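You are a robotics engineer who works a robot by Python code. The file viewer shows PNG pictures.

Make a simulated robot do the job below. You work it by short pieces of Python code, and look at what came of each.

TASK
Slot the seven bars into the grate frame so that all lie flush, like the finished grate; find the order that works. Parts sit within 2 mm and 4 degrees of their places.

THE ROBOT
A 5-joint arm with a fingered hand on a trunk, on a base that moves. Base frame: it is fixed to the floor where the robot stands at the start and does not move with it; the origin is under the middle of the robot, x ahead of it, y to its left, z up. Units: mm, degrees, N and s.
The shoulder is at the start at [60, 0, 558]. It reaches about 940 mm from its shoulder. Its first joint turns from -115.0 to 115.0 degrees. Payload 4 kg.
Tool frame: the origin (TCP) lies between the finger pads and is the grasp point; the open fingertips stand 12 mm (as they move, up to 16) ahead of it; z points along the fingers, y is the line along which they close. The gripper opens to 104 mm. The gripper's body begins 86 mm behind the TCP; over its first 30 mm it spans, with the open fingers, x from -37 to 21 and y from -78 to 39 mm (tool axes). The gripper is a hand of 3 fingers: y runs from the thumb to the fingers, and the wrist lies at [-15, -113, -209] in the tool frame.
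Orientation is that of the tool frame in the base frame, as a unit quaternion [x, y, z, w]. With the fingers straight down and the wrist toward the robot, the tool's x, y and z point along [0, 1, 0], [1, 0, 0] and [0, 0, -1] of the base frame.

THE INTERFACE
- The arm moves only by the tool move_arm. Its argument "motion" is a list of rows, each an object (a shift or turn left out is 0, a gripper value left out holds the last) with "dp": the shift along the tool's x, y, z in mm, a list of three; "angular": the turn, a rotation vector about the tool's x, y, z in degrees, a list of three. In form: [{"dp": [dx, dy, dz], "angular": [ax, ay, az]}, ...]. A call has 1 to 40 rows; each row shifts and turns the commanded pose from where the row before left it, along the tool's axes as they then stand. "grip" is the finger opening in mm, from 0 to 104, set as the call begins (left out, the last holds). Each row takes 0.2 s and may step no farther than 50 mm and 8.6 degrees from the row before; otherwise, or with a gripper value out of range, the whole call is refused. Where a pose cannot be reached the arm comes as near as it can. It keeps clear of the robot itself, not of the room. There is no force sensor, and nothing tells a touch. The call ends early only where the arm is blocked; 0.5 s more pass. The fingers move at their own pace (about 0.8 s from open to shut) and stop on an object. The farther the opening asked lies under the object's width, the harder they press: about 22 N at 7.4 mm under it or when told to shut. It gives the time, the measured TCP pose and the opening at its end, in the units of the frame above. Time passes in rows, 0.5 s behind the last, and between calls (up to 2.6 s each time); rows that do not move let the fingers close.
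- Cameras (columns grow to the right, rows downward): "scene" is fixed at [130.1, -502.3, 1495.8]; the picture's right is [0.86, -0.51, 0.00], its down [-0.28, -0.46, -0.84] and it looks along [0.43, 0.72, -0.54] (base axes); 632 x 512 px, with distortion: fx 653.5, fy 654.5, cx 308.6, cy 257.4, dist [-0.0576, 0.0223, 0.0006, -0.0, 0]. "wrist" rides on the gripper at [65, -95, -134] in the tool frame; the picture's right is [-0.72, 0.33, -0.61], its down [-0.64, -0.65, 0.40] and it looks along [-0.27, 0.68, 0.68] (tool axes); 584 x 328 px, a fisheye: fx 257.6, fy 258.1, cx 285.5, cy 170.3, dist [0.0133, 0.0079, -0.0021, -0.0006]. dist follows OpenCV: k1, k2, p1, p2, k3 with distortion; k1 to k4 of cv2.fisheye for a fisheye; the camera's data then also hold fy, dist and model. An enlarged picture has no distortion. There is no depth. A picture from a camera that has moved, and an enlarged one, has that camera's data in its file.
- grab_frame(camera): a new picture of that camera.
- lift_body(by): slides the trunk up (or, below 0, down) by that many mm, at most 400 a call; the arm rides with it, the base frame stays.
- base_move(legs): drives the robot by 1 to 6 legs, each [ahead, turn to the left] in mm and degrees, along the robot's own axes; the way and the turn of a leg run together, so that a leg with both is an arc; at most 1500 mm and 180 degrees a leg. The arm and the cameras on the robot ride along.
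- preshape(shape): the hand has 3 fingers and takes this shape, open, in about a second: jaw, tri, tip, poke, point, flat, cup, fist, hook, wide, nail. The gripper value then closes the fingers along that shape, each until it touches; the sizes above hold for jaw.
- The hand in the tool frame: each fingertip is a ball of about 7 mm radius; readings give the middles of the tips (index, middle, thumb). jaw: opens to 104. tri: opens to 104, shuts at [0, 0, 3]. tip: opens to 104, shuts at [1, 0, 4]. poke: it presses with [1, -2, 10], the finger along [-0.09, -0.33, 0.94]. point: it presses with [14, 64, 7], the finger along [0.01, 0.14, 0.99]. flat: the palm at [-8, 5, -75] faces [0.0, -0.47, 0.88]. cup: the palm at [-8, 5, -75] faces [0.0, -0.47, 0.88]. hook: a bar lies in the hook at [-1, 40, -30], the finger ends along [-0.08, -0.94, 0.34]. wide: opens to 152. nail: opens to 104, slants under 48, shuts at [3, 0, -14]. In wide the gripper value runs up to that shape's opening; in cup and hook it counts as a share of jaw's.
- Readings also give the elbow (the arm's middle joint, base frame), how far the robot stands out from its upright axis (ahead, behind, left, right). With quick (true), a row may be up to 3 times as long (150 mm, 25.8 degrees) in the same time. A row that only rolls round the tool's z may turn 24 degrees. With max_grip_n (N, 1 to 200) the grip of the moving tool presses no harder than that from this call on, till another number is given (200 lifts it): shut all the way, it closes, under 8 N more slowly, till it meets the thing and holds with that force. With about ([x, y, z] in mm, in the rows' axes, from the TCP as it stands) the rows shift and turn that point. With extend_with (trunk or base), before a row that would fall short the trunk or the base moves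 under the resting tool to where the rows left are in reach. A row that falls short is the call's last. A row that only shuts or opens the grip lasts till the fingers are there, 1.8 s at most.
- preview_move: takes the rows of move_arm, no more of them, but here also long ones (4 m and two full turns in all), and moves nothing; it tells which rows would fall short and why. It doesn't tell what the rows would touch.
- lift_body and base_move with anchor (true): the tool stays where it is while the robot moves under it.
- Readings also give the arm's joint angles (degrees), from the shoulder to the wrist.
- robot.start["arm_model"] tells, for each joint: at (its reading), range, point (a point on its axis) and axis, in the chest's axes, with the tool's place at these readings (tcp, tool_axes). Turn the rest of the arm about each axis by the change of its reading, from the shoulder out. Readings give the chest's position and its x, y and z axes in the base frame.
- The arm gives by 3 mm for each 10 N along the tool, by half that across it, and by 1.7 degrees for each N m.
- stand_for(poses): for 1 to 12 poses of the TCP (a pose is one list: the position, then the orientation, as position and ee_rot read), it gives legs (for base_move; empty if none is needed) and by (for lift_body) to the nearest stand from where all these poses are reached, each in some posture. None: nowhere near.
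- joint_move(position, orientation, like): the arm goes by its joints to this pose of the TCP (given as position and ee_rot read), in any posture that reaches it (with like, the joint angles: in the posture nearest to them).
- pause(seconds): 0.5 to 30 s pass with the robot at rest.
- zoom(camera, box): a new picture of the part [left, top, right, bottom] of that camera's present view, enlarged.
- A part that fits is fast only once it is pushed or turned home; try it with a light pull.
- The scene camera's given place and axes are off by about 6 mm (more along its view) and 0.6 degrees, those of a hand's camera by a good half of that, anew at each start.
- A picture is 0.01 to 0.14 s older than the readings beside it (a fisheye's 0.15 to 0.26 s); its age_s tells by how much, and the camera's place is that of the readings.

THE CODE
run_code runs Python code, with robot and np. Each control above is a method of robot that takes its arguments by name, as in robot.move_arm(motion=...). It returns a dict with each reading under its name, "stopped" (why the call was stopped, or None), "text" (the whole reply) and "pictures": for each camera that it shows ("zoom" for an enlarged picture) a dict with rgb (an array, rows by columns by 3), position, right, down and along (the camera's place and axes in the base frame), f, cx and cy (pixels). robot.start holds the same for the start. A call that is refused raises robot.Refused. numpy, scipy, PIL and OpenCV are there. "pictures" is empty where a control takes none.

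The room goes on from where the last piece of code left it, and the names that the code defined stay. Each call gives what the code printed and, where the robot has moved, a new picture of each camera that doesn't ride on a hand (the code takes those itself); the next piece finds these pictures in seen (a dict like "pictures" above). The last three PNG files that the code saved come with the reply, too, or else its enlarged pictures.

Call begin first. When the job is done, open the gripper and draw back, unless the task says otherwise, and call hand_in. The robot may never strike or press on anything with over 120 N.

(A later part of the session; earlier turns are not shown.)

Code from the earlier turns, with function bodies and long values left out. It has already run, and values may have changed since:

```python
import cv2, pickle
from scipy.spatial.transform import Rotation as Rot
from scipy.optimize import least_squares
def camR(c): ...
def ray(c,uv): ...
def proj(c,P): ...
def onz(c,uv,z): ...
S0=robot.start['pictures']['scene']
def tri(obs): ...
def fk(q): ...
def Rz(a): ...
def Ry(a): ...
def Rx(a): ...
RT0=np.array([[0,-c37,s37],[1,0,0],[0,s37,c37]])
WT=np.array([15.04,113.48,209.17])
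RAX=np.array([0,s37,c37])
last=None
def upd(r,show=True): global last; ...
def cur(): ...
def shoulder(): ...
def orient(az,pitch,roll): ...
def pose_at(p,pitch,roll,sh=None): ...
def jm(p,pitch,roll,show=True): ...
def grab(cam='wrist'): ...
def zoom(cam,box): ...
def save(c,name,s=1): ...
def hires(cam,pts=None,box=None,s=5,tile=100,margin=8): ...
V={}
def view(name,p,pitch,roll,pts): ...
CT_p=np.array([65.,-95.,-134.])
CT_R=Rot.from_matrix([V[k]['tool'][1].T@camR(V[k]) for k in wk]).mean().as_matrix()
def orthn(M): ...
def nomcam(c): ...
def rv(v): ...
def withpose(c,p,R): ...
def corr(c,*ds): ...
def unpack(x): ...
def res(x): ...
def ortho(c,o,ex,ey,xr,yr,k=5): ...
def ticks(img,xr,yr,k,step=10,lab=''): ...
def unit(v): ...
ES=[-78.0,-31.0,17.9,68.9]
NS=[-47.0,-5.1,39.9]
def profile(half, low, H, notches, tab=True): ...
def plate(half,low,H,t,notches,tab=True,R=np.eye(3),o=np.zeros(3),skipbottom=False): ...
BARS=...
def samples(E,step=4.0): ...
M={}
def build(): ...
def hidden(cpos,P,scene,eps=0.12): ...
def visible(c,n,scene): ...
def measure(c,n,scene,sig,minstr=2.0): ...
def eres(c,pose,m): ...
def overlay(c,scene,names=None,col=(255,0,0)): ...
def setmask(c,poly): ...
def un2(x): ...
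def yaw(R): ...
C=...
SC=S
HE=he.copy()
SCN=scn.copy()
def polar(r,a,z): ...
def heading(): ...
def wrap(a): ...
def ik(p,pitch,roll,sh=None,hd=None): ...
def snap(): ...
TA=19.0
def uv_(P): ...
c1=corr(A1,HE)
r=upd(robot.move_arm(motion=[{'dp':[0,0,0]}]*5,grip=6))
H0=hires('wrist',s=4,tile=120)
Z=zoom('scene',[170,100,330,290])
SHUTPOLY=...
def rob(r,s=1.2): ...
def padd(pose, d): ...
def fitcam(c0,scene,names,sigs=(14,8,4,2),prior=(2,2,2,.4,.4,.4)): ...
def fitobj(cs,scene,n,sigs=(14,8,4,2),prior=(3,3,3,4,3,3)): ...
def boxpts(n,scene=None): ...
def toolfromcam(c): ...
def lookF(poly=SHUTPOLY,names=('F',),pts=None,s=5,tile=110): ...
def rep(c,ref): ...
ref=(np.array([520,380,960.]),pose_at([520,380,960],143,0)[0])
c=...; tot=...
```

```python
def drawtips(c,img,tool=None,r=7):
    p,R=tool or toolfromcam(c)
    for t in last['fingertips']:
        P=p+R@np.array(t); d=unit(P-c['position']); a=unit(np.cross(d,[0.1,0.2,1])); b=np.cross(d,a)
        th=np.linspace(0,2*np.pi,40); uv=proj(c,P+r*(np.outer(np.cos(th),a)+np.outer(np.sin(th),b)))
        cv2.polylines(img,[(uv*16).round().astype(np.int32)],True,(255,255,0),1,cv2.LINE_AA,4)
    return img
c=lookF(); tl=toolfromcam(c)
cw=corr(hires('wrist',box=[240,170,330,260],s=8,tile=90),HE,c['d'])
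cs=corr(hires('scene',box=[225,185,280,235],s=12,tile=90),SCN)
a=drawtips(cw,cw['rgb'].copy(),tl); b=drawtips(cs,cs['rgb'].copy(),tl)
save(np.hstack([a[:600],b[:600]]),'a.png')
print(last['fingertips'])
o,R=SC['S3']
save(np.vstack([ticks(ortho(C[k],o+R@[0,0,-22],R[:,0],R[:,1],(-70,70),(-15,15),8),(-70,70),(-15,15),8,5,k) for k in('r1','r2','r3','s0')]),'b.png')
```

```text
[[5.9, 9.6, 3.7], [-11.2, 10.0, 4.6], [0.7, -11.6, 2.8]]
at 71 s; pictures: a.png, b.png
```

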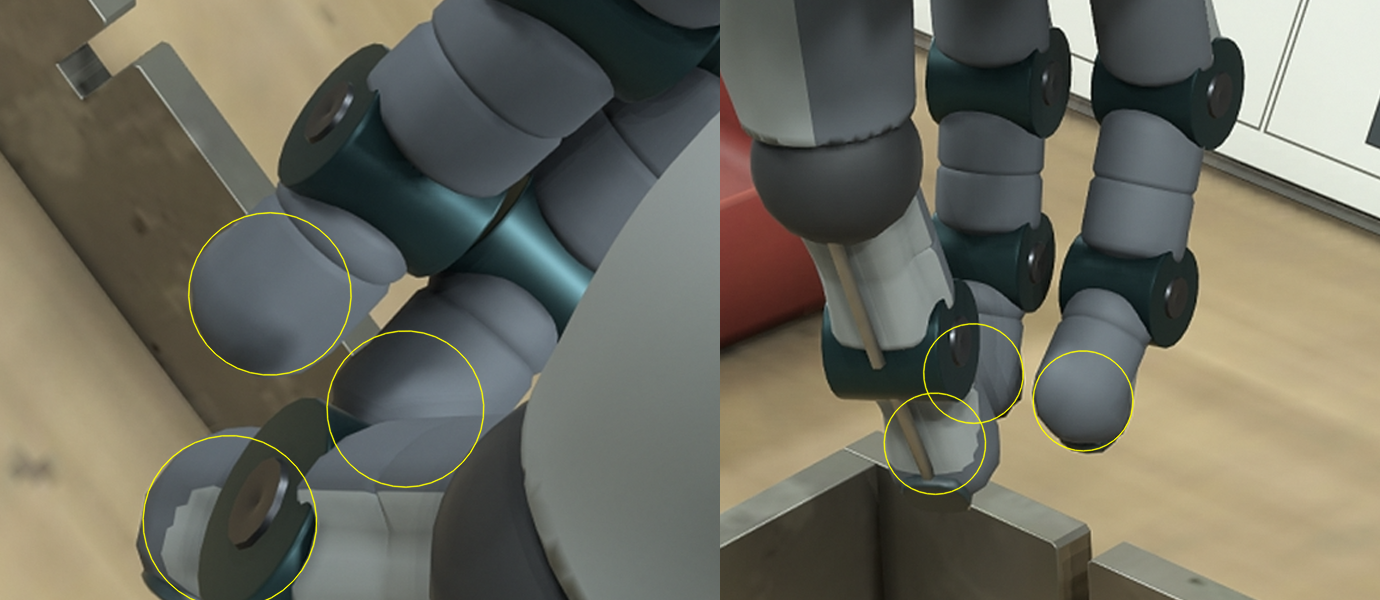

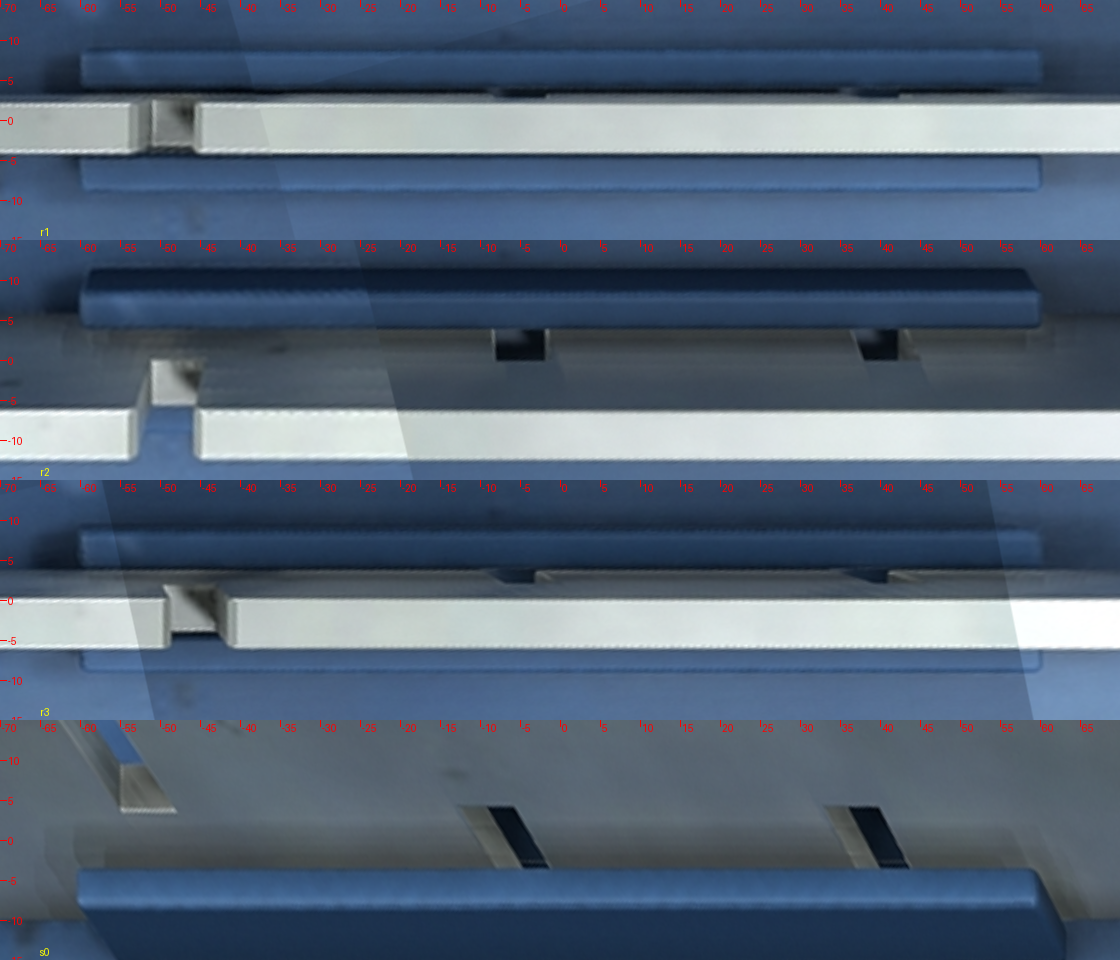

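```python
CMD={}
def jm(p,pitch,roll,show=True):
    R,az=pose_at(p,pitch,roll)
    r=upd(robot.joint_move(position=[float(x) for x in p],orientation=Rot.from_matrix(R).as_quat().tolist()),show)
    CMD.update(p=np.array(p,float),R=R,pitch=pitch,roll=roll); return r
def cm(p=None,pitch=None,roll=None,step=20,astep=3,grip=None,show=True,via=None,**kw):
    # straight move on the arm's reachable set, from the last commanded pose
    p=CMD['p'] if p is None else np.array(p,float); pitch=CMD['pitch'] if pitch is None else pitch; roll=CMD['roll'] if roll is None else roll
    way=[(CMD['p'],CMD['pitch'],CMD['roll'])]+[(np.array(v,float),pitch,roll) for v in (via or [])]+[(p,pitch,roll)]
    poses=[]
    for (p0,a0,b0),(p1,a1,b1) in zip(way[:-1],way[1:]):
        daz=abs(wrap(pose_at(p1,a1,b1)[1]-pose_at(p0,a0,b0)[1]))
        n=max(1,int(np.ceil(max(np.linalg.norm(p1-p0)/step,(abs(a1-a0)+abs(b1-b0)+daz)/astep)-1e-6)))
        for t in np.linspace(0,1,n+1)[1:]:
            q=(p0+(p1-p0)*t,a0+(a1-a0)*t,b0+(b1-b0)*t)
            jq,ok=ik(*q)
            if not ok: raise RuntimeError('out of range %s %s'%(q,jq))
            poses.append(q)
    for i in range(0,len(poses),40):
        rows=[]; pp,Rp=CMD['p'],CMD['R']
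        for q in poses[i:i+40]:
            R=pose_at(*q)[0]; rows.append({'dp':(Rp.T@(q[0]-pp)).tolist(),'angular':Rot.from_matrix(Rp.T@R).as_rotvec(degrees=True).tolist()}); pp,Rp=q[0],R
        a=dict(kw)
        if grip is not None: a['grip']=grip
        r=upd(robot.move_arm(motion=rows,**a),show)
        CMD.update(p=pp,R=Rp,pitch=q[1],roll=q[2])
        if r['stopped']: print('STOPPED',r['text']); raise RuntimeError('stopped')
    return r
def decomp(R,flip=False):
    a=R@RAX; az=np.degrees(np.arctan2(a[1],a[0])); pitch=np.degrees(np.arccos(a[2]))
    if flip: az=wrap(az+180); pitch=360-pitch
    Q=(Rz(az)@Ry(pitch)).T@R@RT0.T
    return az,pitch,yaw(Q)
jm([520,380,1100],143,0)
cm(polar(560,-10,1300),110,70,step=35,astep=6)
A5=snap(); c5=corr(A5,HE); print(proj(c5,[[130,-502,1496],[130,-502,800],[130,-502,0]])*2); save(A5,'a.png',2)
print(uv_(onz(cs if False else corr(S0|{'cam':'scene'},SCN),[[92,480],[70,400],[20,345]],1000)))
```

```text
t 72.0 pos [520.5, 380.8, 1100.5] grip 4.6 q [-18.7, 20.1, 101.5, 21.2, -0.1] base [0.3, -0.2, 17.6] chest [0.8, 0.1, 1157.4] stop None
t 77.8 pos [609.4, -79.8, 1300.6] grip 4.6 q [31.8, -6.0, 121.8, -5.8, 69.8] base [0.3, -0.2, 17.6] chest [0.6, -0.3, 1157.4] stop None
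[[1391.77  -44.27]
 [1199.14  593.92]
 [1006.37  745.01]]
[[ 124. -107.]
 [ 168.   -2.]
 [ 178.  121.]]
at 78 s; pictures: scene, a.png
```

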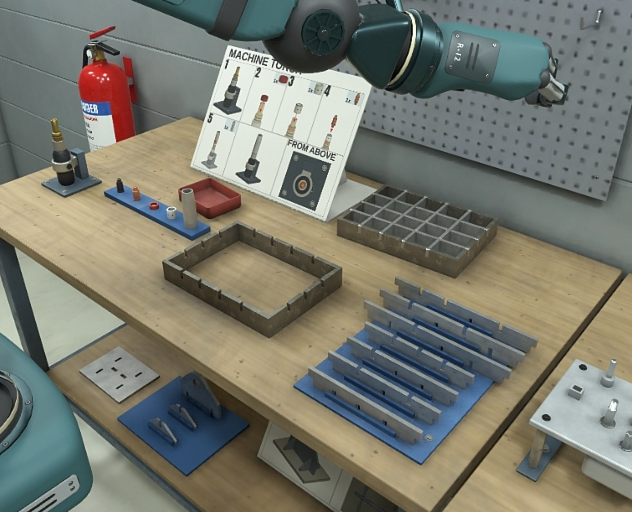

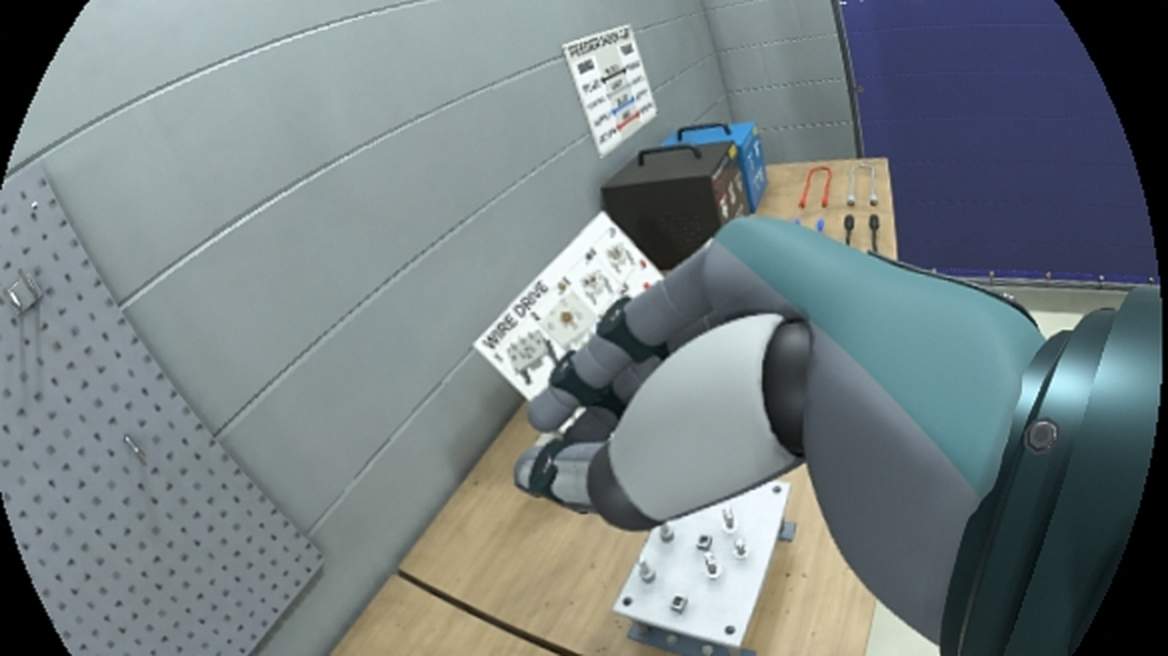

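```python
def virtcam(p,R,base=None):
    c=dict(base or A5); return withpose(c,p+R@(CT_p+CT_R@HE[:3]),R@CT_R@rv(HE[3:]))
best=[]
for a in(-10,-20,-30):
  for pit in(90,100,110,120):
    for ro in range(-170,171,20):
        p=polar(600,a,1300); q,ok=ik(p,pit,ro)
        if not ok: continue
        u=proj(virtcam(p,pose_at(p,pit,ro)[0]),[[130,-502,1496],[130,-502,700]])
        best.append((np.linalg.norm(u[0]-[150,150]),a,pit,ro,u.round().tolist(),q.round()))
for b in sorted(best,key=lambda b:b[0])[:6]: print(b)
```

```text
(np.float64(29.416830795533958), -10, 90, -170, [[174.0, 167.0], [309.0, -284.0]], array([  26.,   14.,  114.,  -38., -170.]))
(np.float64(33.188620965230484), -20, 100, -170, [[118.0, 140.0], [306.0, -284.0]], array([  36.,   10.,  112.,  -21., -170.]))
(np.float64(50.312797856965624), -20, 110, -150, [[189.0, 181.0], [141.0, -254.0]], array([  35.,    7.,  106.,   -3., -150.]))
(np.float64(56.49837631561978), -20, 110, -170, [[205.0, 136.0], [294.0, -256.0]], array([  36.,    7.,  107.,   -4., -170.]))
(np.float64(58.182045559000706), -10, 90, 170, [[159.0, 92.0], [461.0, -261.0]], array([ 27.,  15., 114., -39., 170.]))
(np.float64(67.91250522127504), -30, 120, -150, [[87.0, 174.0], [148.0, -194.0]], array([  45.,    7.,   99.,   14., -150.]))
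at 78 s; pictures: none, as the robot has not moved
```

```python
print(proj(c1,[[130,-502,0],[130,-502,300],[130,-502,600]])*2)
G0=np.diag([-1.,1,-1])
def graspR(n,phi,beta=0,flip=False):
    # beta>0 lowers the thumb side
    return SC[n][1]@(Rz(180) if flip else np.eye(3))@G0@Ry(phi)@Rx(-beta)
def stand(p,R,ubase,flip=False):
    az,pitch,roll=decomp(R,flip); w=p-R@WT; wu,wv=(w@Rz(TA))[:2]
    return wv-(wu-ubase-60)*np.tan(np.radians(az-TA)),az,pitch,roll
def basepose():
    cp=np.array(last['chest position']); u,v=(cp@Rz(TA))[:2]; return u,v,wrap(heading()-TA)
def leg(d,t,show=False):
    r=upd(robot.base_move(legs=[[float(d),float(t)]]),show)
    if r['stopped']: print('BASE STOPPED',r['text']); raise RuntimeError('base')
def goto(ug,vg,hg=0,ulane=40):
    u,v,h=basepose()
    if u>ulane+25: leg(-(u-ulane),0); u,v,h=basepose()
    ul=min(ulane,ug-40)
    for it in range(2):
        u,v,h=basepose()
        if abs(vg-v)<12: break
        a=np.degrees(np.arctan2(vg-v,ul-u)); d=np.hypot(vg-v,ul-u); t=wrap(a-h)
        if abs(t)>100: t=wrap(t+180); d=-d
        if abs(t)>0.3: leg(0,t)
        leg(d,0); print('  lane',np.round(basepose(),1))
    u,v,h=basepose(); leg(0,wrap(hg-h)); u,v,h=basepose(); leg((ug-u)/np.cos(np.radians(h)),0)
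    print('base at',np.round(basepose(),1))
for n,phi in (('S4',29),):
    for beta in(0,3):
        R=graspR(n,phi,beta); p=SC[n][0]+SC[n][1]@[-9.5,0.5,-3.7]
        print(beta,stand(p,R,60),[(SC[n][1].T@(p+R@np.array(t)-SC[n][0])).round(1) for t in last['fingertips']])
cm(polar(470,17,1130),143,0,step=35,astep=6)
```

```text
[[730.19 558.25]
 [782.32 554.04]
 [863.03 544.64]]
0 (np.float64(-509.84227230908675), np.float64(51.779923898725265), np.float64(134.3069709623171), np.float64(42.646998824545335)) [array([-16.5,  10.1,  -4.1]), array([ -1.9,  10.5, -13.2]), array([-11.5, -11.1,  -5.8])]
3 (np.float64(-474.7373250809307), np.float64(49.04233801851639), np.float64(132.0668769838243), np.float64(40.77290030830055)) [array([-16.2,  10.3,  -3.6]), array([ -1.7,  10.7, -12.7]), array([-11.8, -10.9,  -6.3])]
t 83.5 pos [506.6, 154.5, 1128.5] grip 4.6 q [2.7, -0.2, 122.8, 20.4, 0.1] base [0.3, -0.2, 17.6] chest [0.5, -0.3, 1157.4] stop None
at 84 s; pictures: scene
```

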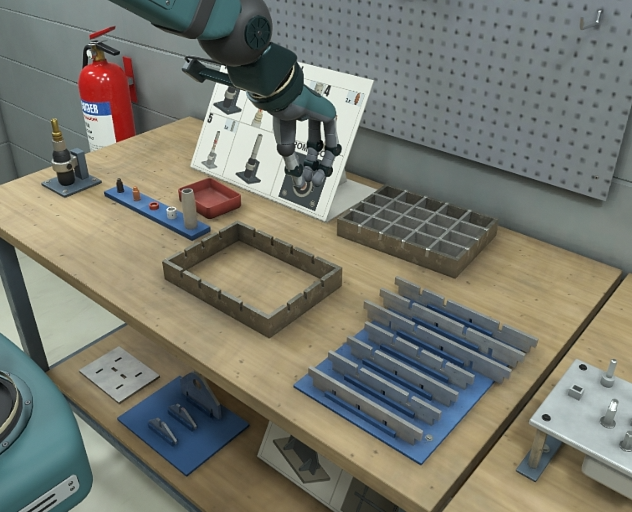

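```python
goto(60,-475,0,ulane=20)
print(last['text'])
from scipy.optimize import brentq
def solvegrasp(n,loc,beta,flip=False,rng=(-45,45)):
    p=SC[n][0]+SC[n][1]@np.array(loc,float)
    def f(phi):
        az,pitch,roll=decomp(graspR(n,phi,beta,flip),flip); return wrap(pose_at(p,pitch,roll)[1]-az)
    phi=brentq(f,*rng); az,pitch,roll=decomp(graspR(n,phi,beta,flip),flip)
    R=graspR(n,phi,beta,flip)
    print('phi %.1f az %.1f pitch %.1f roll %.1f'%(phi,az-TA,pitch,roll),ik(p,pitch,roll),[(SC[n][1].T@(p+R@np.array(t)-SC[n][0])).round(1) for t in ([6.2,9.5,4],[-11.2,10,4.6],[.7,-11.6,2.8])])
    return p,pitch,roll
gp,gpi,gro=solvegrasp('S4',[-9.5,0.5,-3.9],3)
```

```text
lane [  29.5 -481.9  -86.6]
base at [  60.  -482.4   -1.7]
clock: 95.6
position: [719.0, -285.9, 1130.4]
ee_rot: [0.612, 0.791, 0.001, 0.001]
grip_width: 4.6
shape: jaw
fingertips: [[5.9, 9.6, 3.7], [-11.2, 10.0, 4.6], [0.7, -11.6, 2.8]]
joint angles: [2.6, -0.2, 0.0, 122.7, 0.0, 20.4, 0.2]
elbow: [305.7, -410.6, 1496.7]
trunk travel left (down, up): [-671.0, 319.0]
robot x, y, heading: [213.6, -435.2, 17.5]
stands out: [579.0, 286.0, 326.0, 326.0]
chest position: [213.8, -436.6, 1157.2]
chest axes: [[0.955, 0.2966, 0.0006], [-0.2966, 0.955, -0.0001], [-0.0006, -0.0001, 1.0]]
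phi 30.0 az 30.8 pitch 131.6 roll 41.9 (array([-32.53,  57.5 ,  96.2 , -22.12,  41.88]), np.True_) [array([-16.6,  10.2,  -3.8]), array([ -1.8,  10.7, -13. ]), array([-11.8, -10.9,  -6.5])]
at 96 s; pictures: scene
```

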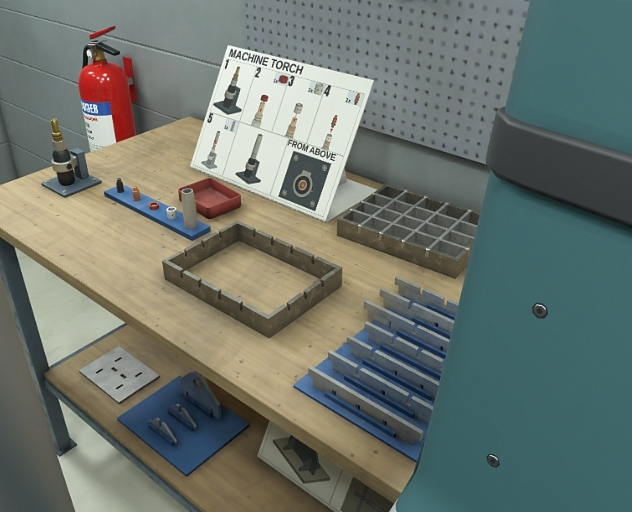

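```python
jm(gp+[0,0,200],gpi,gro)
cm(gp+[0,0,50],grip=24); upd(robot.pause(seconds=0.5))
print(last['fingertips'])
HALFPOLY=np.array([(600,570),(632,532),(620,470),(650,415),(705,380),(717,350),(800,315),(870,256),(960,260),(1240,368),(1401,338),(1401,787),(1118,787),(997,672),(963,572),(802,650),(770,665),(690,660),(605,635)])/2.4
INRACK=list(BARS)
def lookR(poly=HALFPOLY,near=None,**k):
    pts=np.vstack([boxpts(n) for n in (near or INRACK)])
    c=hires('wrist',pts,s=4,tile=130); setmask(c,poly)
    return fitcam(corr(c,HE),SC,INRACK+['F'],**k)
def toolerr(c,n):
    p,R=toolfromcam(c); Rb=SC[n][1]
    return Rb.T@(p-CMD['p']),Rb.T@Rot.from_matrix(R@CMD['R'].T).as_rotvec(degrees=True)
c=lookR(); print(c['fit'],c['d'],toolerr(c,'S4'))
save(drawtips(c,overlay(c,SC,INRACK+['F'])),'a.png',0.8)
```

```text
t 97.5 pos [638.3, 69.5, 1053.1] grip 4.6 q [-32.5, 24.3, 112.0, -5.0, 41.9] base [213.6, -435.2, 17.5] chest [214.3, -436.2, 1157.2] stop None
t 99.6 pos [636.6, 70.5, 901.0] grip 22.3 q [-32.8, 44.1, 111.1, -23.7, 42.1] base [213.6, -435.2, 17.5] chest [214.3, -436.5, 1157.2] stop None
t 100.1 pos [636.7, 70.5, 901.0] grip 22.3 q [-32.8, 44.1, 111.1, -23.7, 42.1] base [213.6, -435.2, 17.5] chest [213.6, -437.1, 1158.2] stop None
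[[6.1, 19.0, 3.9], [-10.8, 18.2, 3.9], [-0.6, -20.1, 3.7]]
(636, 642, 0.37, 0.9) [-0.66 -1.58 -0.4   0.01 -0.03 -0.09] (array([-2.26, -1.34, -0.26]), array([-0.03,  0.18,  0.11]))
at 100 s; pictures: scene, a.png
```

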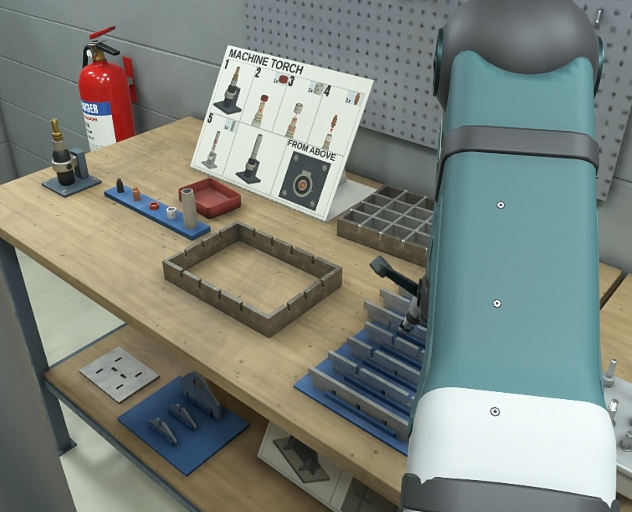

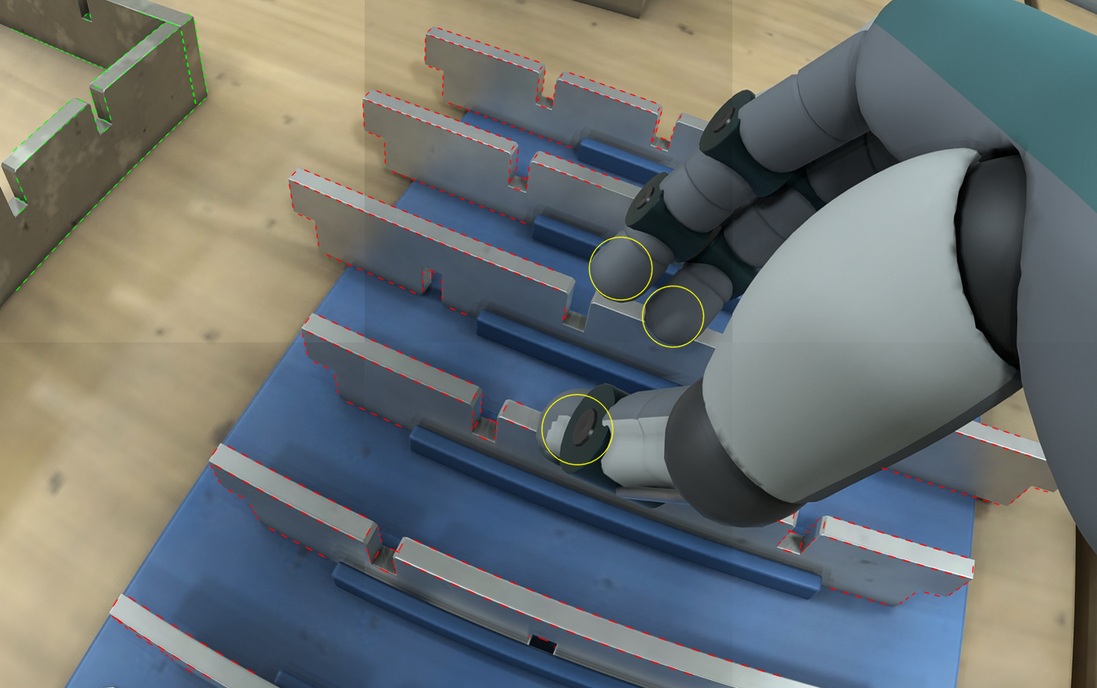

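```python
def servo(target,n,look,tol=0.6,its=4,hop=3):
    for it in range(its):
        upd(robot.pause(seconds=0.5),False)
        c=look(); p,R=toolfromcam(c); e=target-p
        print('  err in bar axes',SC[n][1].T@(-e),c['fit'])
        if np.abs(SC[n][1].T@e).max()<tol or it==its-1: break
        cm(CMD['p']+e,via=[CMD['p']+e+[0,0,hop]],show=False)
    return c
e=toolfromcam(c)[0]-CMD['p']
cm(gp-e+[0,0,25],step=10); cm(gp-e,step=6)
c=servo(gp,'S4',lookR)
save(drawtips(c,overlay(c,SC,INRACK+['F'])),'a.png',0.8); print(last['fingertips'])
```

```text
t 100.9 pos [640.3, 70.5, 877.9] grip 22.3 q [-32.4, 47.5, 110.0, -26.0, 41.8] base [213.6, -435.2, 17.5] chest [213.8, -437.0, 1158.2] stop None
t 102.3 pos [642.3, 67.9, 852.2] grip 22.3 q [-32.3, 51.3, 108.4, -28.1, 41.8] base [213.6, -435.2, 17.5] chest [213.7, -437.0, 1158.2] stop None
  err in bar axes [2.47 1.33 0.8 ] (668, 732, 0.45, 0.87)
  err in bar axes [ 0.36 -0.28  0.12] (706, 722, 0.52, 0.84)
[[6.1, 19.0, 3.9], [-10.8, 18.2, 3.9], [-0.6, -20.1, 3.7]]
at 104 s; pictures: scene, a.png
```

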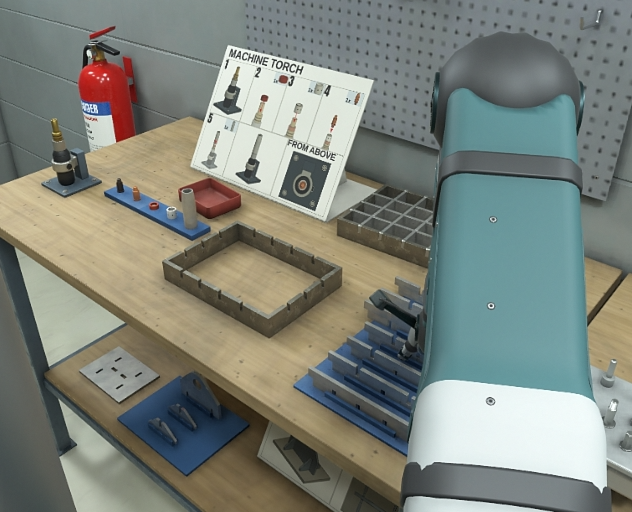

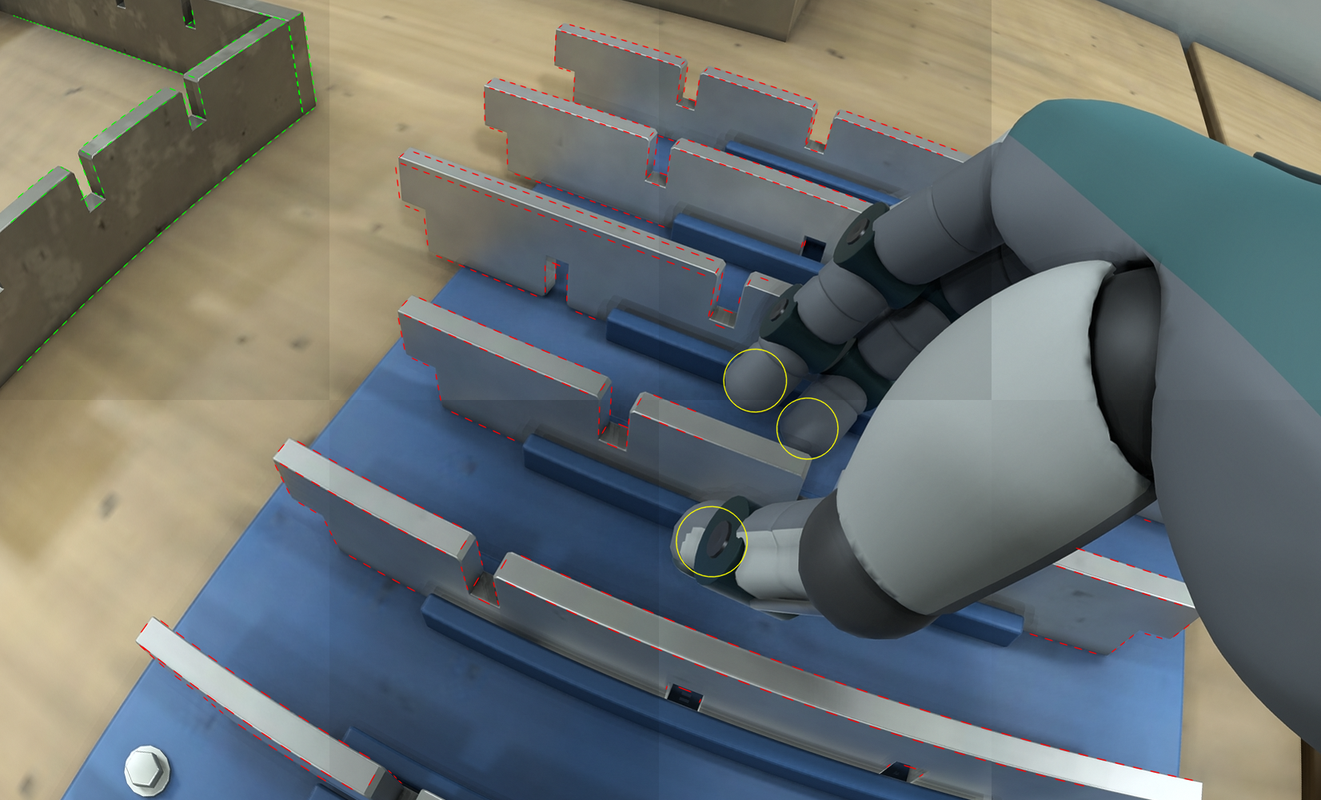

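```python
def grip(g,rows=3,**k):
    r=upd(robot.move_arm(motion=[{'dp':[0,0,0]}]*rows,grip=g,**k)); print('  tips',r['fingertips']); return r
def relpose(a,b):  # b in a's axes
    return a[1].T@(b[0]-a[0]),a[1].T@b[1]
def comp(a,b): return a[0]+a[1]@b[0],a[1]@b[1]
def inv(a): return -a[1].T@a[0],a[1].T
def show(ps): return 'xyz %s rot %s'%(ps[0].round(2),Rot.from_matrix(ps[1]).as_rotvec(degrees=True).round(2))
grip(0,5); upd(robot.pause(seconds=0.5))
INRACK=['L3','L2','S3','S2','S1']
c=lookR(SHUTPOLY,near=['S4','L1','S3'])
for n in('S4','L1'):
    ps,info=fitobj([c],SC,n); print(n,show(relpose(SC[n],ps)),info)
    if n=='S4': HELD=relpose(toolfromcam(c),ps)
print('tool err',toolerr(c,'S4'))
save(drawtips(c,overlay(c,SC,list(BARS))),'a.png',0.8)
```

```text
t 105.9 pos [640.0, 70.2, 851.6] grip 2.9 q [-32.5, 51.5, 108.3, -28.3, 41.9] base [213.6, -435.2, 17.5] chest [213.9, -436.9, 1158.2] stop None
  tips [[8.7, 6.3, 4.4], [-11.1, 10.1, 4.7], [1.1, -7.4, 2.2]]
t 106.4 pos [640.0, 70.2, 851.6] grip 2.9 q [-32.5, 51.5, 108.3, -28.3, 41.9] base [213.6, -435.2, 17.5] chest [213.9, -436.8, 1158.2] stop None
S4 xyz [-0.44  1.32  0.61] rot [-0.14  0.1  -0.08] (82, 84, 0.32, 0.98, [0.31, 0.35, 0.48, 0.58, 0.38, 0.26])
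L1 xyz [-0.22  0.26 -0.23] rot [0.97 0.1  0.13] (95, 95, 0.16, 0.93, [0.38, 1.75, 1.68, 0.87, 0.65, 0.66])
tool err (array([ 0.87,  0.83, -0.29]), array([ 0.01,  0.02, -0.1 ]))
at 106 s; pictures: scene, a.png
```

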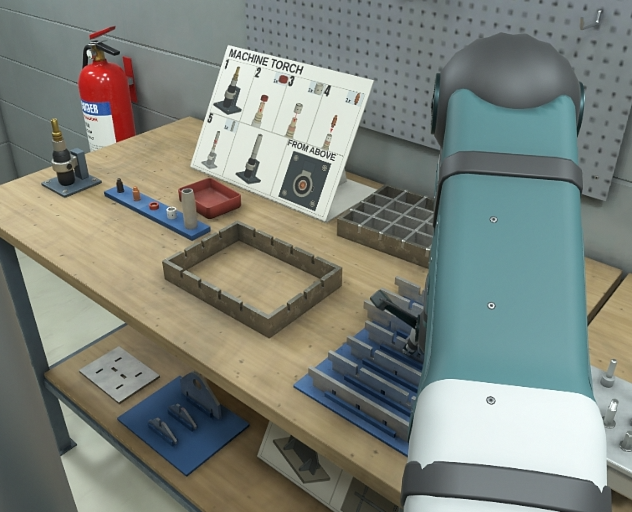

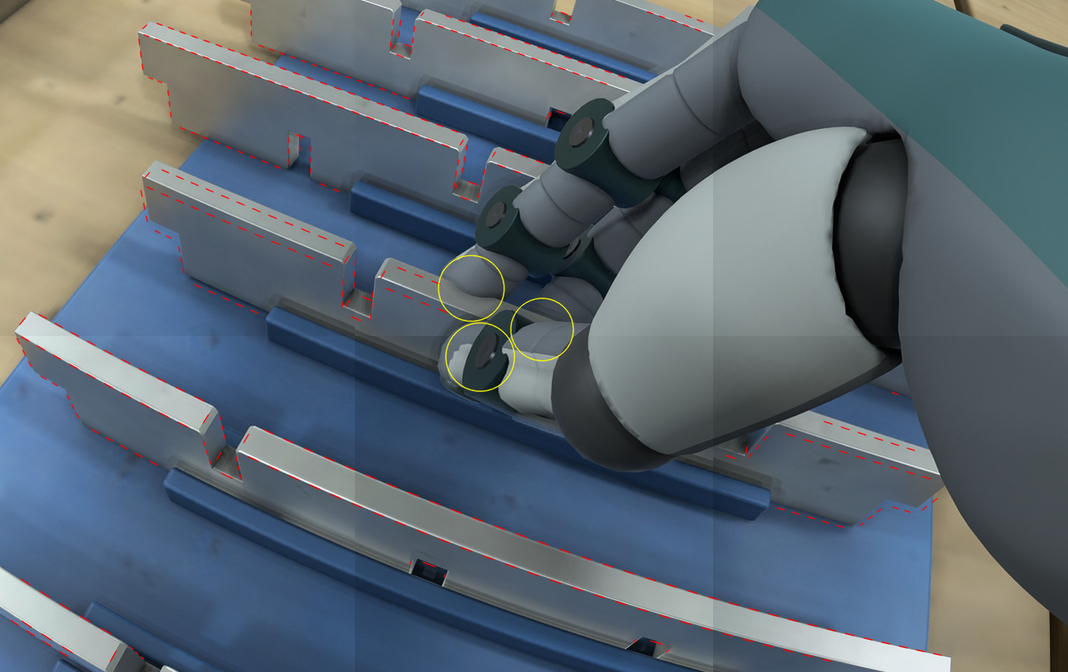

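```python
def lookH(n,statics,pts=None,s=5,tile=110,sigs=(14,8,4,2),upd_held=True,prior=(3,3,3,4,3,3)):
    global HELD
    tl=cur(); SC[n]=comp(tl,HELD)
    pts=boxpts(n) if pts is None else np.vstack([boxpts(n),pts])
    c=hires('wrist',pts,s=s,tile=tile,margin=14); setmask(c,SHUTPOLY); c=corr(c,HE)
    c['fl']=c['rgb'].astype(np.float32)
    SC[n]=comp(toolfromcam(c),HELD)
    if statics:
        c=fitcam(c,SC,statics); SC[n]=comp(toolfromcam(c),HELD)
    ps,info=fitobj([c],SC,n,sigs=sigs,prior=prior); h=relpose(toolfromcam(c),ps)
    print('  in-hand change',show(relpose(HELD,h)),info,c.get('fit'))
    SC[n]=ps
    if upd_held: HELD=h
    return c
HOME={n:SC[n] for n in BARS}
cm(CMD['p']+[0,0,14],step=3); upd(robot.pause(seconds=1)); print(last['fingertips'])
c=lookH('S4',INRACK,sigs=(30,20,12,6,3,2)); print(show(relpose(HOME['S4'],SC['S4'])))
save(drawtips(c,overlay(c,SC,list(BARS))),'a.png',0.8)
```

```text
t 107.9 pos [639.2, 70.0, 866.8] grip 2.0 q [-32.6, 49.2, 109.3, -26.9, 42.0] base [213.6, -435.2, 17.5] chest [213.6, -437.1, 1158.2] stop None
t 108.9 pos [639.3, 70.1, 866.5] grip 2.0 q [-32.6, 49.3, 109.3, -26.9, 42.0] base [213.6, -435.2, 17.5] chest [213.7, -436.9, 1158.2] stop None
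[[6.3, 6.7, 3.3], [-11.6, 8.2, 2.6], [-0.1, -8.6, 1.7]]
  in-hand change xyz [ 1.68  0.38 -1.36] rot [0.35 1.62 2.17] (104, 104, 0.28, 0.98, [0.22, 0.24, 0.33, 0.29, 0.26, 0.17]) (51, 51, 0.57, 0.88)
xyz [-0.22  0.53 14.05] rot [-0.04  1.82  2.23]
at 109 s; pictures: scene, a.png
```

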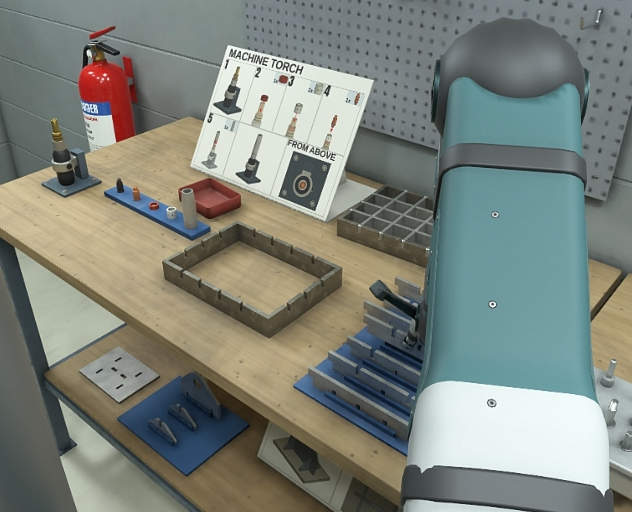

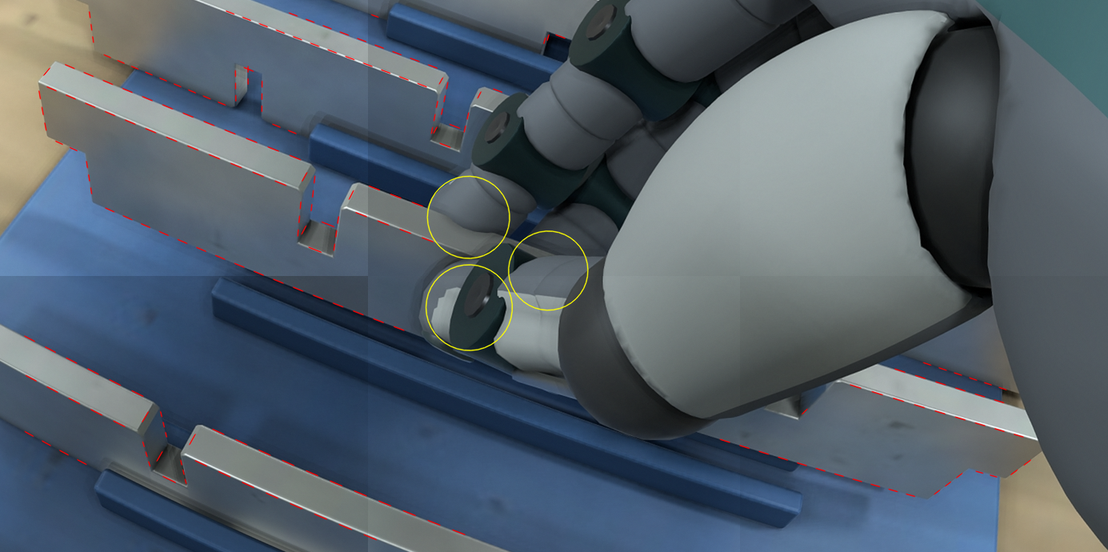

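```python
for t in (5,10,15):
    upd(robot.pause(seconds=t),False); c=lookH('S4',None,sigs=(14,6,3,2)); print(last['fingertips'],last['grip_width'])
print('bar in tool',show(HELD)); print('tips in bar',[(inv(HELD)[0]+inv(HELD)[1]@np.array(t)).round(1) for t in last['fingertips']])
save(drawtips(c,overlay(c,SC,['S4'])),'a.png',0.8)
```

```text
in-hand change xyz [ 0.39  0.08 -0.31] rot [-0.88  0.22 -0.52] (106, 107, 0.27, 0.97, [0.21, 0.23, 0.31, 0.3, 0.26, 0.18]) None
[[5.3, 6.7, 4.4], [-11.6, 8.2, 2.6], [-0.1, -8.6, 1.7]] 2.3
  in-hand change xyz [-0.5  -0.13 -0.21] rot [2.16 2.15 3.64] (97, 99, 0.35, 0.96, [0.24, 0.28, 0.39, 0.32, 0.28, 0.18]) None
[[8.0, 6.3, 4.2], [-10.9, 8.0, 4.3], [-0.1, -8.6, 1.7]] 2.3
  in-hand change xyz [-0.17 -0.44  0.16] rot [ 0.17  0.22 -1.52] (102, 104, 0.29, 0.96, [0.22, 0.23, 0.34, 0.29, 0.27, 0.17]) None
[[8.0, 6.3, 4.2], [-10.9, 8.0, 4.3], [-0.2, -8.0, 3.1]] 1.8
bar in tool xyz [-6.7   0.29 -8.04] rot [  6.46 154.36   3.24]
tips in bar [array([-17.9,   7.7,  -4.6]), array([ -0.8,   8.1, -12.8]), array([-11.4,  -7.1,  -7.4])]
at 139 s; pictures: scene, a.png
```

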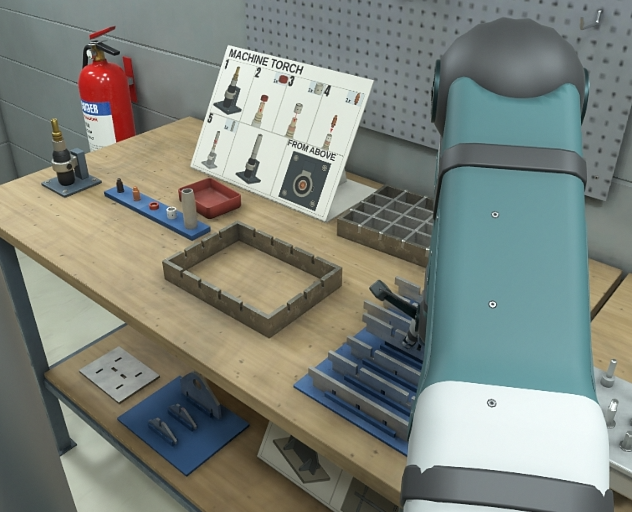

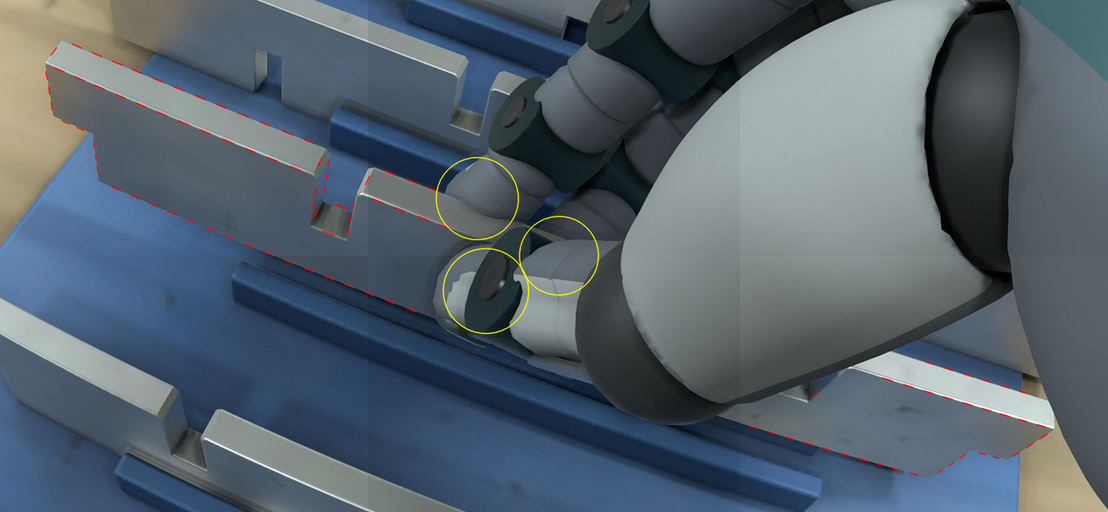

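```python
H00=HELD
def quick(n,ref,sigs=(14,6,3,2)):
    global HELD
    SC[n]=comp(cur(),HELD)
    c=hires('wrist',boxpts(n),s=3,tile=170,margin=14); setmask(c,SHUTPOLY); c=corr(c,HE); c['fl']=c['rgb'].astype(np.float32)
    SC[n]=comp(toolfromcam(c),HELD); ps,info=fitobj([c],SC,n,sigs=sigs); HELD=relpose(toolfromcam(c),ps); SC[n]=ps
    print(last['clock'],show(relpose(ref,HELD)),info[2:4],last['fingertips'],last['grip_width']); return c
for i in range(10):
    upd(robot.pause(seconds=0.5 if i<7 else 2),False); c=quick('S4',H00)
save(overlay(c,SC,['S4']),'a.png')
```

```text
139.4 xyz [-0.09  0.11 -0.18] rot [ 0.21 -0.05  0.07] (0.13, 0.98) [[8.0, 6.3, 4.2], [-10.9, 8.0, 4.3], [-0.2, -8.0, 3.1]] 1.8
139.9 xyz [-0.08  0.08 -0.12] rot [ 0.23 -0.07  0.06] (0.15, 0.96) [[8.0, 6.3, 4.2], [-10.9, 8.0, 4.3], [-0.2, -8.0, 3.1]] 1.8
140.5 xyz [-0.1   0.06 -0.11] rot [ 0.24 -0.1   0.03] (0.14, 0.97) [[8.0, 6.3, 4.2], [-10.9, 8.0, 4.3], [-0.2, -8.0, 3.1]] 1.8
141.0 xyz [-0.11  0.04 -0.1 ] rot [ 0.23 -0.1   0.02] (0.14, 0.97) [[8.0, 6.3, 4.2], [-10.9, 8.0, 4.3], [-0.2, -8.0, 3.1]] 1.8
141.5 xyz [-0.11  0.04 -0.1 ] rot [ 0.23 -0.1   0.03] (0.15, 0.97) [[8.0, 6.3, 4.2], [-10.9, 8.0, 4.3], [-0.2, -8.0, 3.1]] 1.8
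142.0 xyz [-0.11  0.04 -0.11] rot [ 0.23 -0.1   0.03] (0.14, 0.97) [[8.0, 6.3, 4.2], [-10.9, 8.0, 4.3], [-0.2, -8.0, 3.1]] 1.8
142.5 xyz [-0.11  0.04 -0.1 ] rot [ 0.23 -0.1   0.03] (0.14, 0.97) [[8.0, 6.3, 4.2], [-10.9, 8.0, 4.3], [-0.2, -8.0, 3.1]] 1.8
144.5 xyz [-0.09  0.08 -0.13] rot [ 0.23 -0.07  0.07] (0.15, 0.96) [[8.0, 6.3, 4.2], [-9.5, 7.5, 3.4], [1.4, -7.7, 2.4]] 2.4
146.5 xyz [-0.05  0.46 -0.05] rot [-0.32 -0.1  -0.24] (0.13, 0.97) [[6.1, 5.9, 4.4], [-9.6, 8.7, 4.0], [1.4, -7.7, 2.4]] 2.0
148.5 xyz [-0.02  0.48 -0.08] rot [-0.34 -0.07 -0.23] (0.13, 0.97) [[6.1, 5.9, 4.4], [-9.6, 8.7, 4.0], [1.4, -7.7, 2.4]] 2.0
at 148 s; pictures: scene, a.png
```

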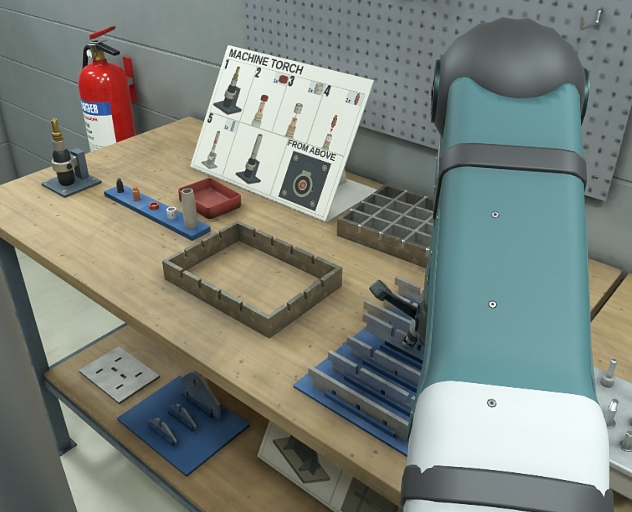

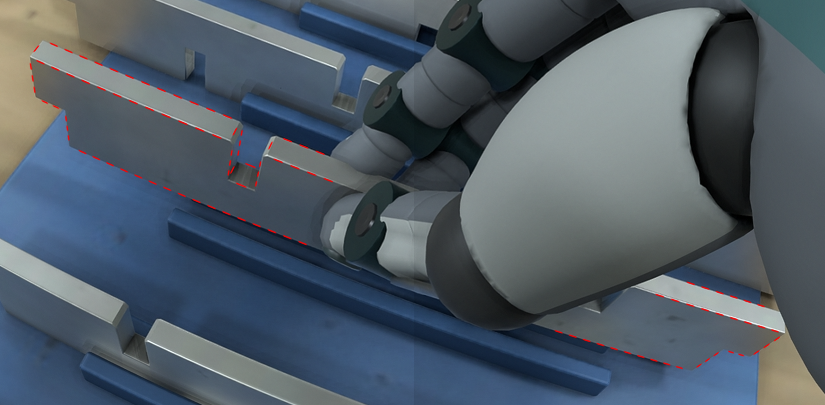

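```python
H00=HELD
for i in range(5):
    upd(robot.pause(seconds=5),False); c=quick('S4',H00)
for i in range(6):
    cm(CMD['p']+[0,0,4 if i%2==0 else -4],show=False); c=quick('S4',H00)
print('tips in bar',[(inv(HELD)[0]+inv(HELD)[1]@np.array(t)).round(1) for t in last['fingertips']])
save(overlay(c,SC,['S4']),'a.png')
```

```text
153.5 xyz [-0.04 -0.03  0.02] rot [-0.   -0.03 -0.04] (0.1, 0.98) [[6.1, 5.9, 4.4], [-9.6, 8.7, 4.0], [1.4, -7.7, 2.4]] 2.0
158.5 xyz [-0.01  0.01 -0.01] rot [-0.  0. -0.] (0.13, 0.97) [[6.1, 5.9, 4.4], [-9.6, 8.7, 4.0], [1.4, -7.7, 2.4]] 2.0
163.5 xyz [ 0.   -0.09  0.14] rot [-0.07  0.08 -0.5 ] (0.1, 0.98) [[6.1, 5.9, 4.4], [-10.0, 8.3, 2.3], [1.4, -7.7, 2.4]] 2.5
168.5 xyz [ 0.02 -0.06  0.09] rot [-0.07  0.11 -0.46] (0.12, 0.98) [[6.1, 5.9, 4.4], [-10.0, 8.3, 2.3], [1.4, -7.7, 2.4]] 2.5
173.5 xyz [ 0.12  0.06 -0.  ] rot [-0.32  0.02 -0.68] (0.14, 0.97) [[5.8, 7.1, 4.9], [-10.0, 8.3, 2.3], [0.4, -8.0, 1.7]] 2.1
174.0 xyz [ 0.13  0.08 -0.1 ] rot [-0.34  0.17 -0.69] (0.15, 0.98) [[5.8, 7.1, 4.9], [-10.0, 8.3, 2.3], [0.4, -8.0, 1.7]] 2.1
174.6 xyz [ 0.12  0.04 -0.04] rot [-0.34  0.13 -0.67] (0.14, 0.98) [[5.8, 7.1, 4.9], [-10.0, 8.3, 2.3], [0.4, -8.0, 1.7]] 2.1
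175.0 xyz [ 0.08  0.06 -0.07] rot [-0.35  0.14 -0.71] (0.14, 0.98) [[5.8, 7.1, 4.9], [-10.0, 8.3, 2.3], [0.4, -8.0, 1.7]] 2.1
175.6 xyz [ 0.1  -0.01 -0.02] rot [-0.36  0.15 -0.78] (0.11, 0.98) [[5.8, 7.1, 4.9], [-10.0, 8.3, 2.3], [0.4, -8.0, 1.7]] 2.1
176.3 xyz [ 0.14  0.04 -0.06] rot [-0.37  0.15 -0.69] (0.13, 0.98) [[5.8, 7.1, 4.9], [-10.0, 8.3, 2.3], [0.4, -8.0, 1.7]] 2.1
176.8 xyz [ 0.16  0.   -0.05] rot [-0.38  0.19 -0.75] (0.1, 0.97) [[5.8, 7.1, 4.9], [-10.0, 8.3, 2.3], [0.4, -8.0, 1.7]] 2.1
tips in bar [array([-16.4,   7.7,  -5.9]), array([ -1. ,   8. , -10.3]), array([-11.3,  -7.8,  -5.9])]
at 177 s; pictures: scene, a.png
```

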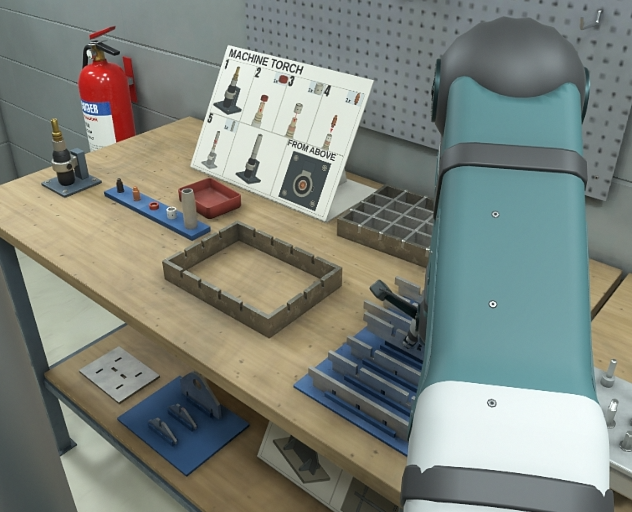

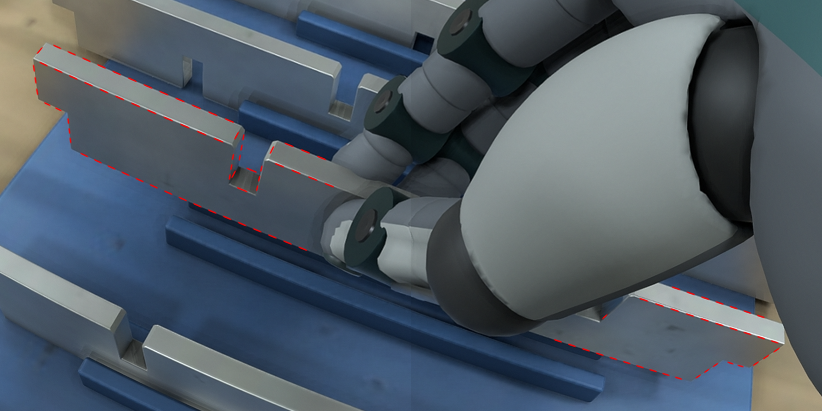

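```python
Fo,FR_=SC['F']
SLOT={'S4':([ES[2],0,0],-90),'S2':([ES[0],0,0],-90),'S3':([ES[3],0,0],90),'S1':([ES[1],0,0],90),'L3':([0,NS[1],0],0),'L2':([0,NS[2],0],180),'L1':([0,NS[0],0],0)}
def slot(n,h=0): return comp(SC['F'],(np.array(SLOT[n][0],float)+[0,0,h],Rz(SLOT[n][1])))
def plan(n,h,ubase,tilt=(0,0)):
    sp=slot(n,h); sp=(sp[0],sp[1]@Rx(tilt[0])@Ry(tilt[1]))
    p,R=comp(sp,inv(HELD)); v,az,pitch,roll=stand(p,R,ubase)
    sh=Rz(TA)@np.array([ubase+60,v,shoulder()[2]])
    q,ok=ik(p,pitch,roll,sh,TA); w=p-R@WT-sh
    print('stand u %.0f v %.1f az %.2f pitch %.1f roll %.1f'%(ubase,v,az-TA,pitch,roll),q,ok,'reach %.0f'%np.linalg.norm(w))
    return v,p,pitch,roll
for ub in(120,140,150): plan('S4',0,ub)
plan('S4',40,140); plan('S4',0,140,(0,1)); plan('S4',0,140,(0,-1)); plan('S4',0,140,(1,0))
print(show(relpose(HOME['S4'],SC['S4'])))
```

```text
stand u 120 v 1052.1 az -64.66 pitch 134.4 roll 37.0 [64.66 98.42  0.   35.98 37.01] False reach 841
stand u 140 v 1009.9 az -64.66 pitch 134.4 roll 37.0 [64.66 98.91  0.   35.48 37.01] False reach 795
stand u 150 v 988.8 az -64.66 pitch 134.4 roll 37.0 [64.66 99.18  0.   35.22 37.01] False reach 772
stand u 140 v 1009.9 az -64.66 pitch 134.4 roll 37.0 [64.66 96.05  0.   38.35 37.01] False reach 790
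stand u 140 v 976.4 az -63.78 pitch 134.0 roll 38.3 [63.78 99.39  0.   34.58 38.28] False reach 765
stand u 140 v 1046.4 az -65.56 pitch 134.8 roll 35.7 [65.56 98.45  0.   36.36 35.73] False reach 829
stand u 140 v 1025.8 az -65.06 pitch 133.5 roll 36.4 [65.06 98.94  0.   34.54 36.44] False reach 807
xyz [ 1.05  0.31 14.01] rot [0.78 4.6  2.74]
at 177 s; pictures: none, as the robot has not moved
```

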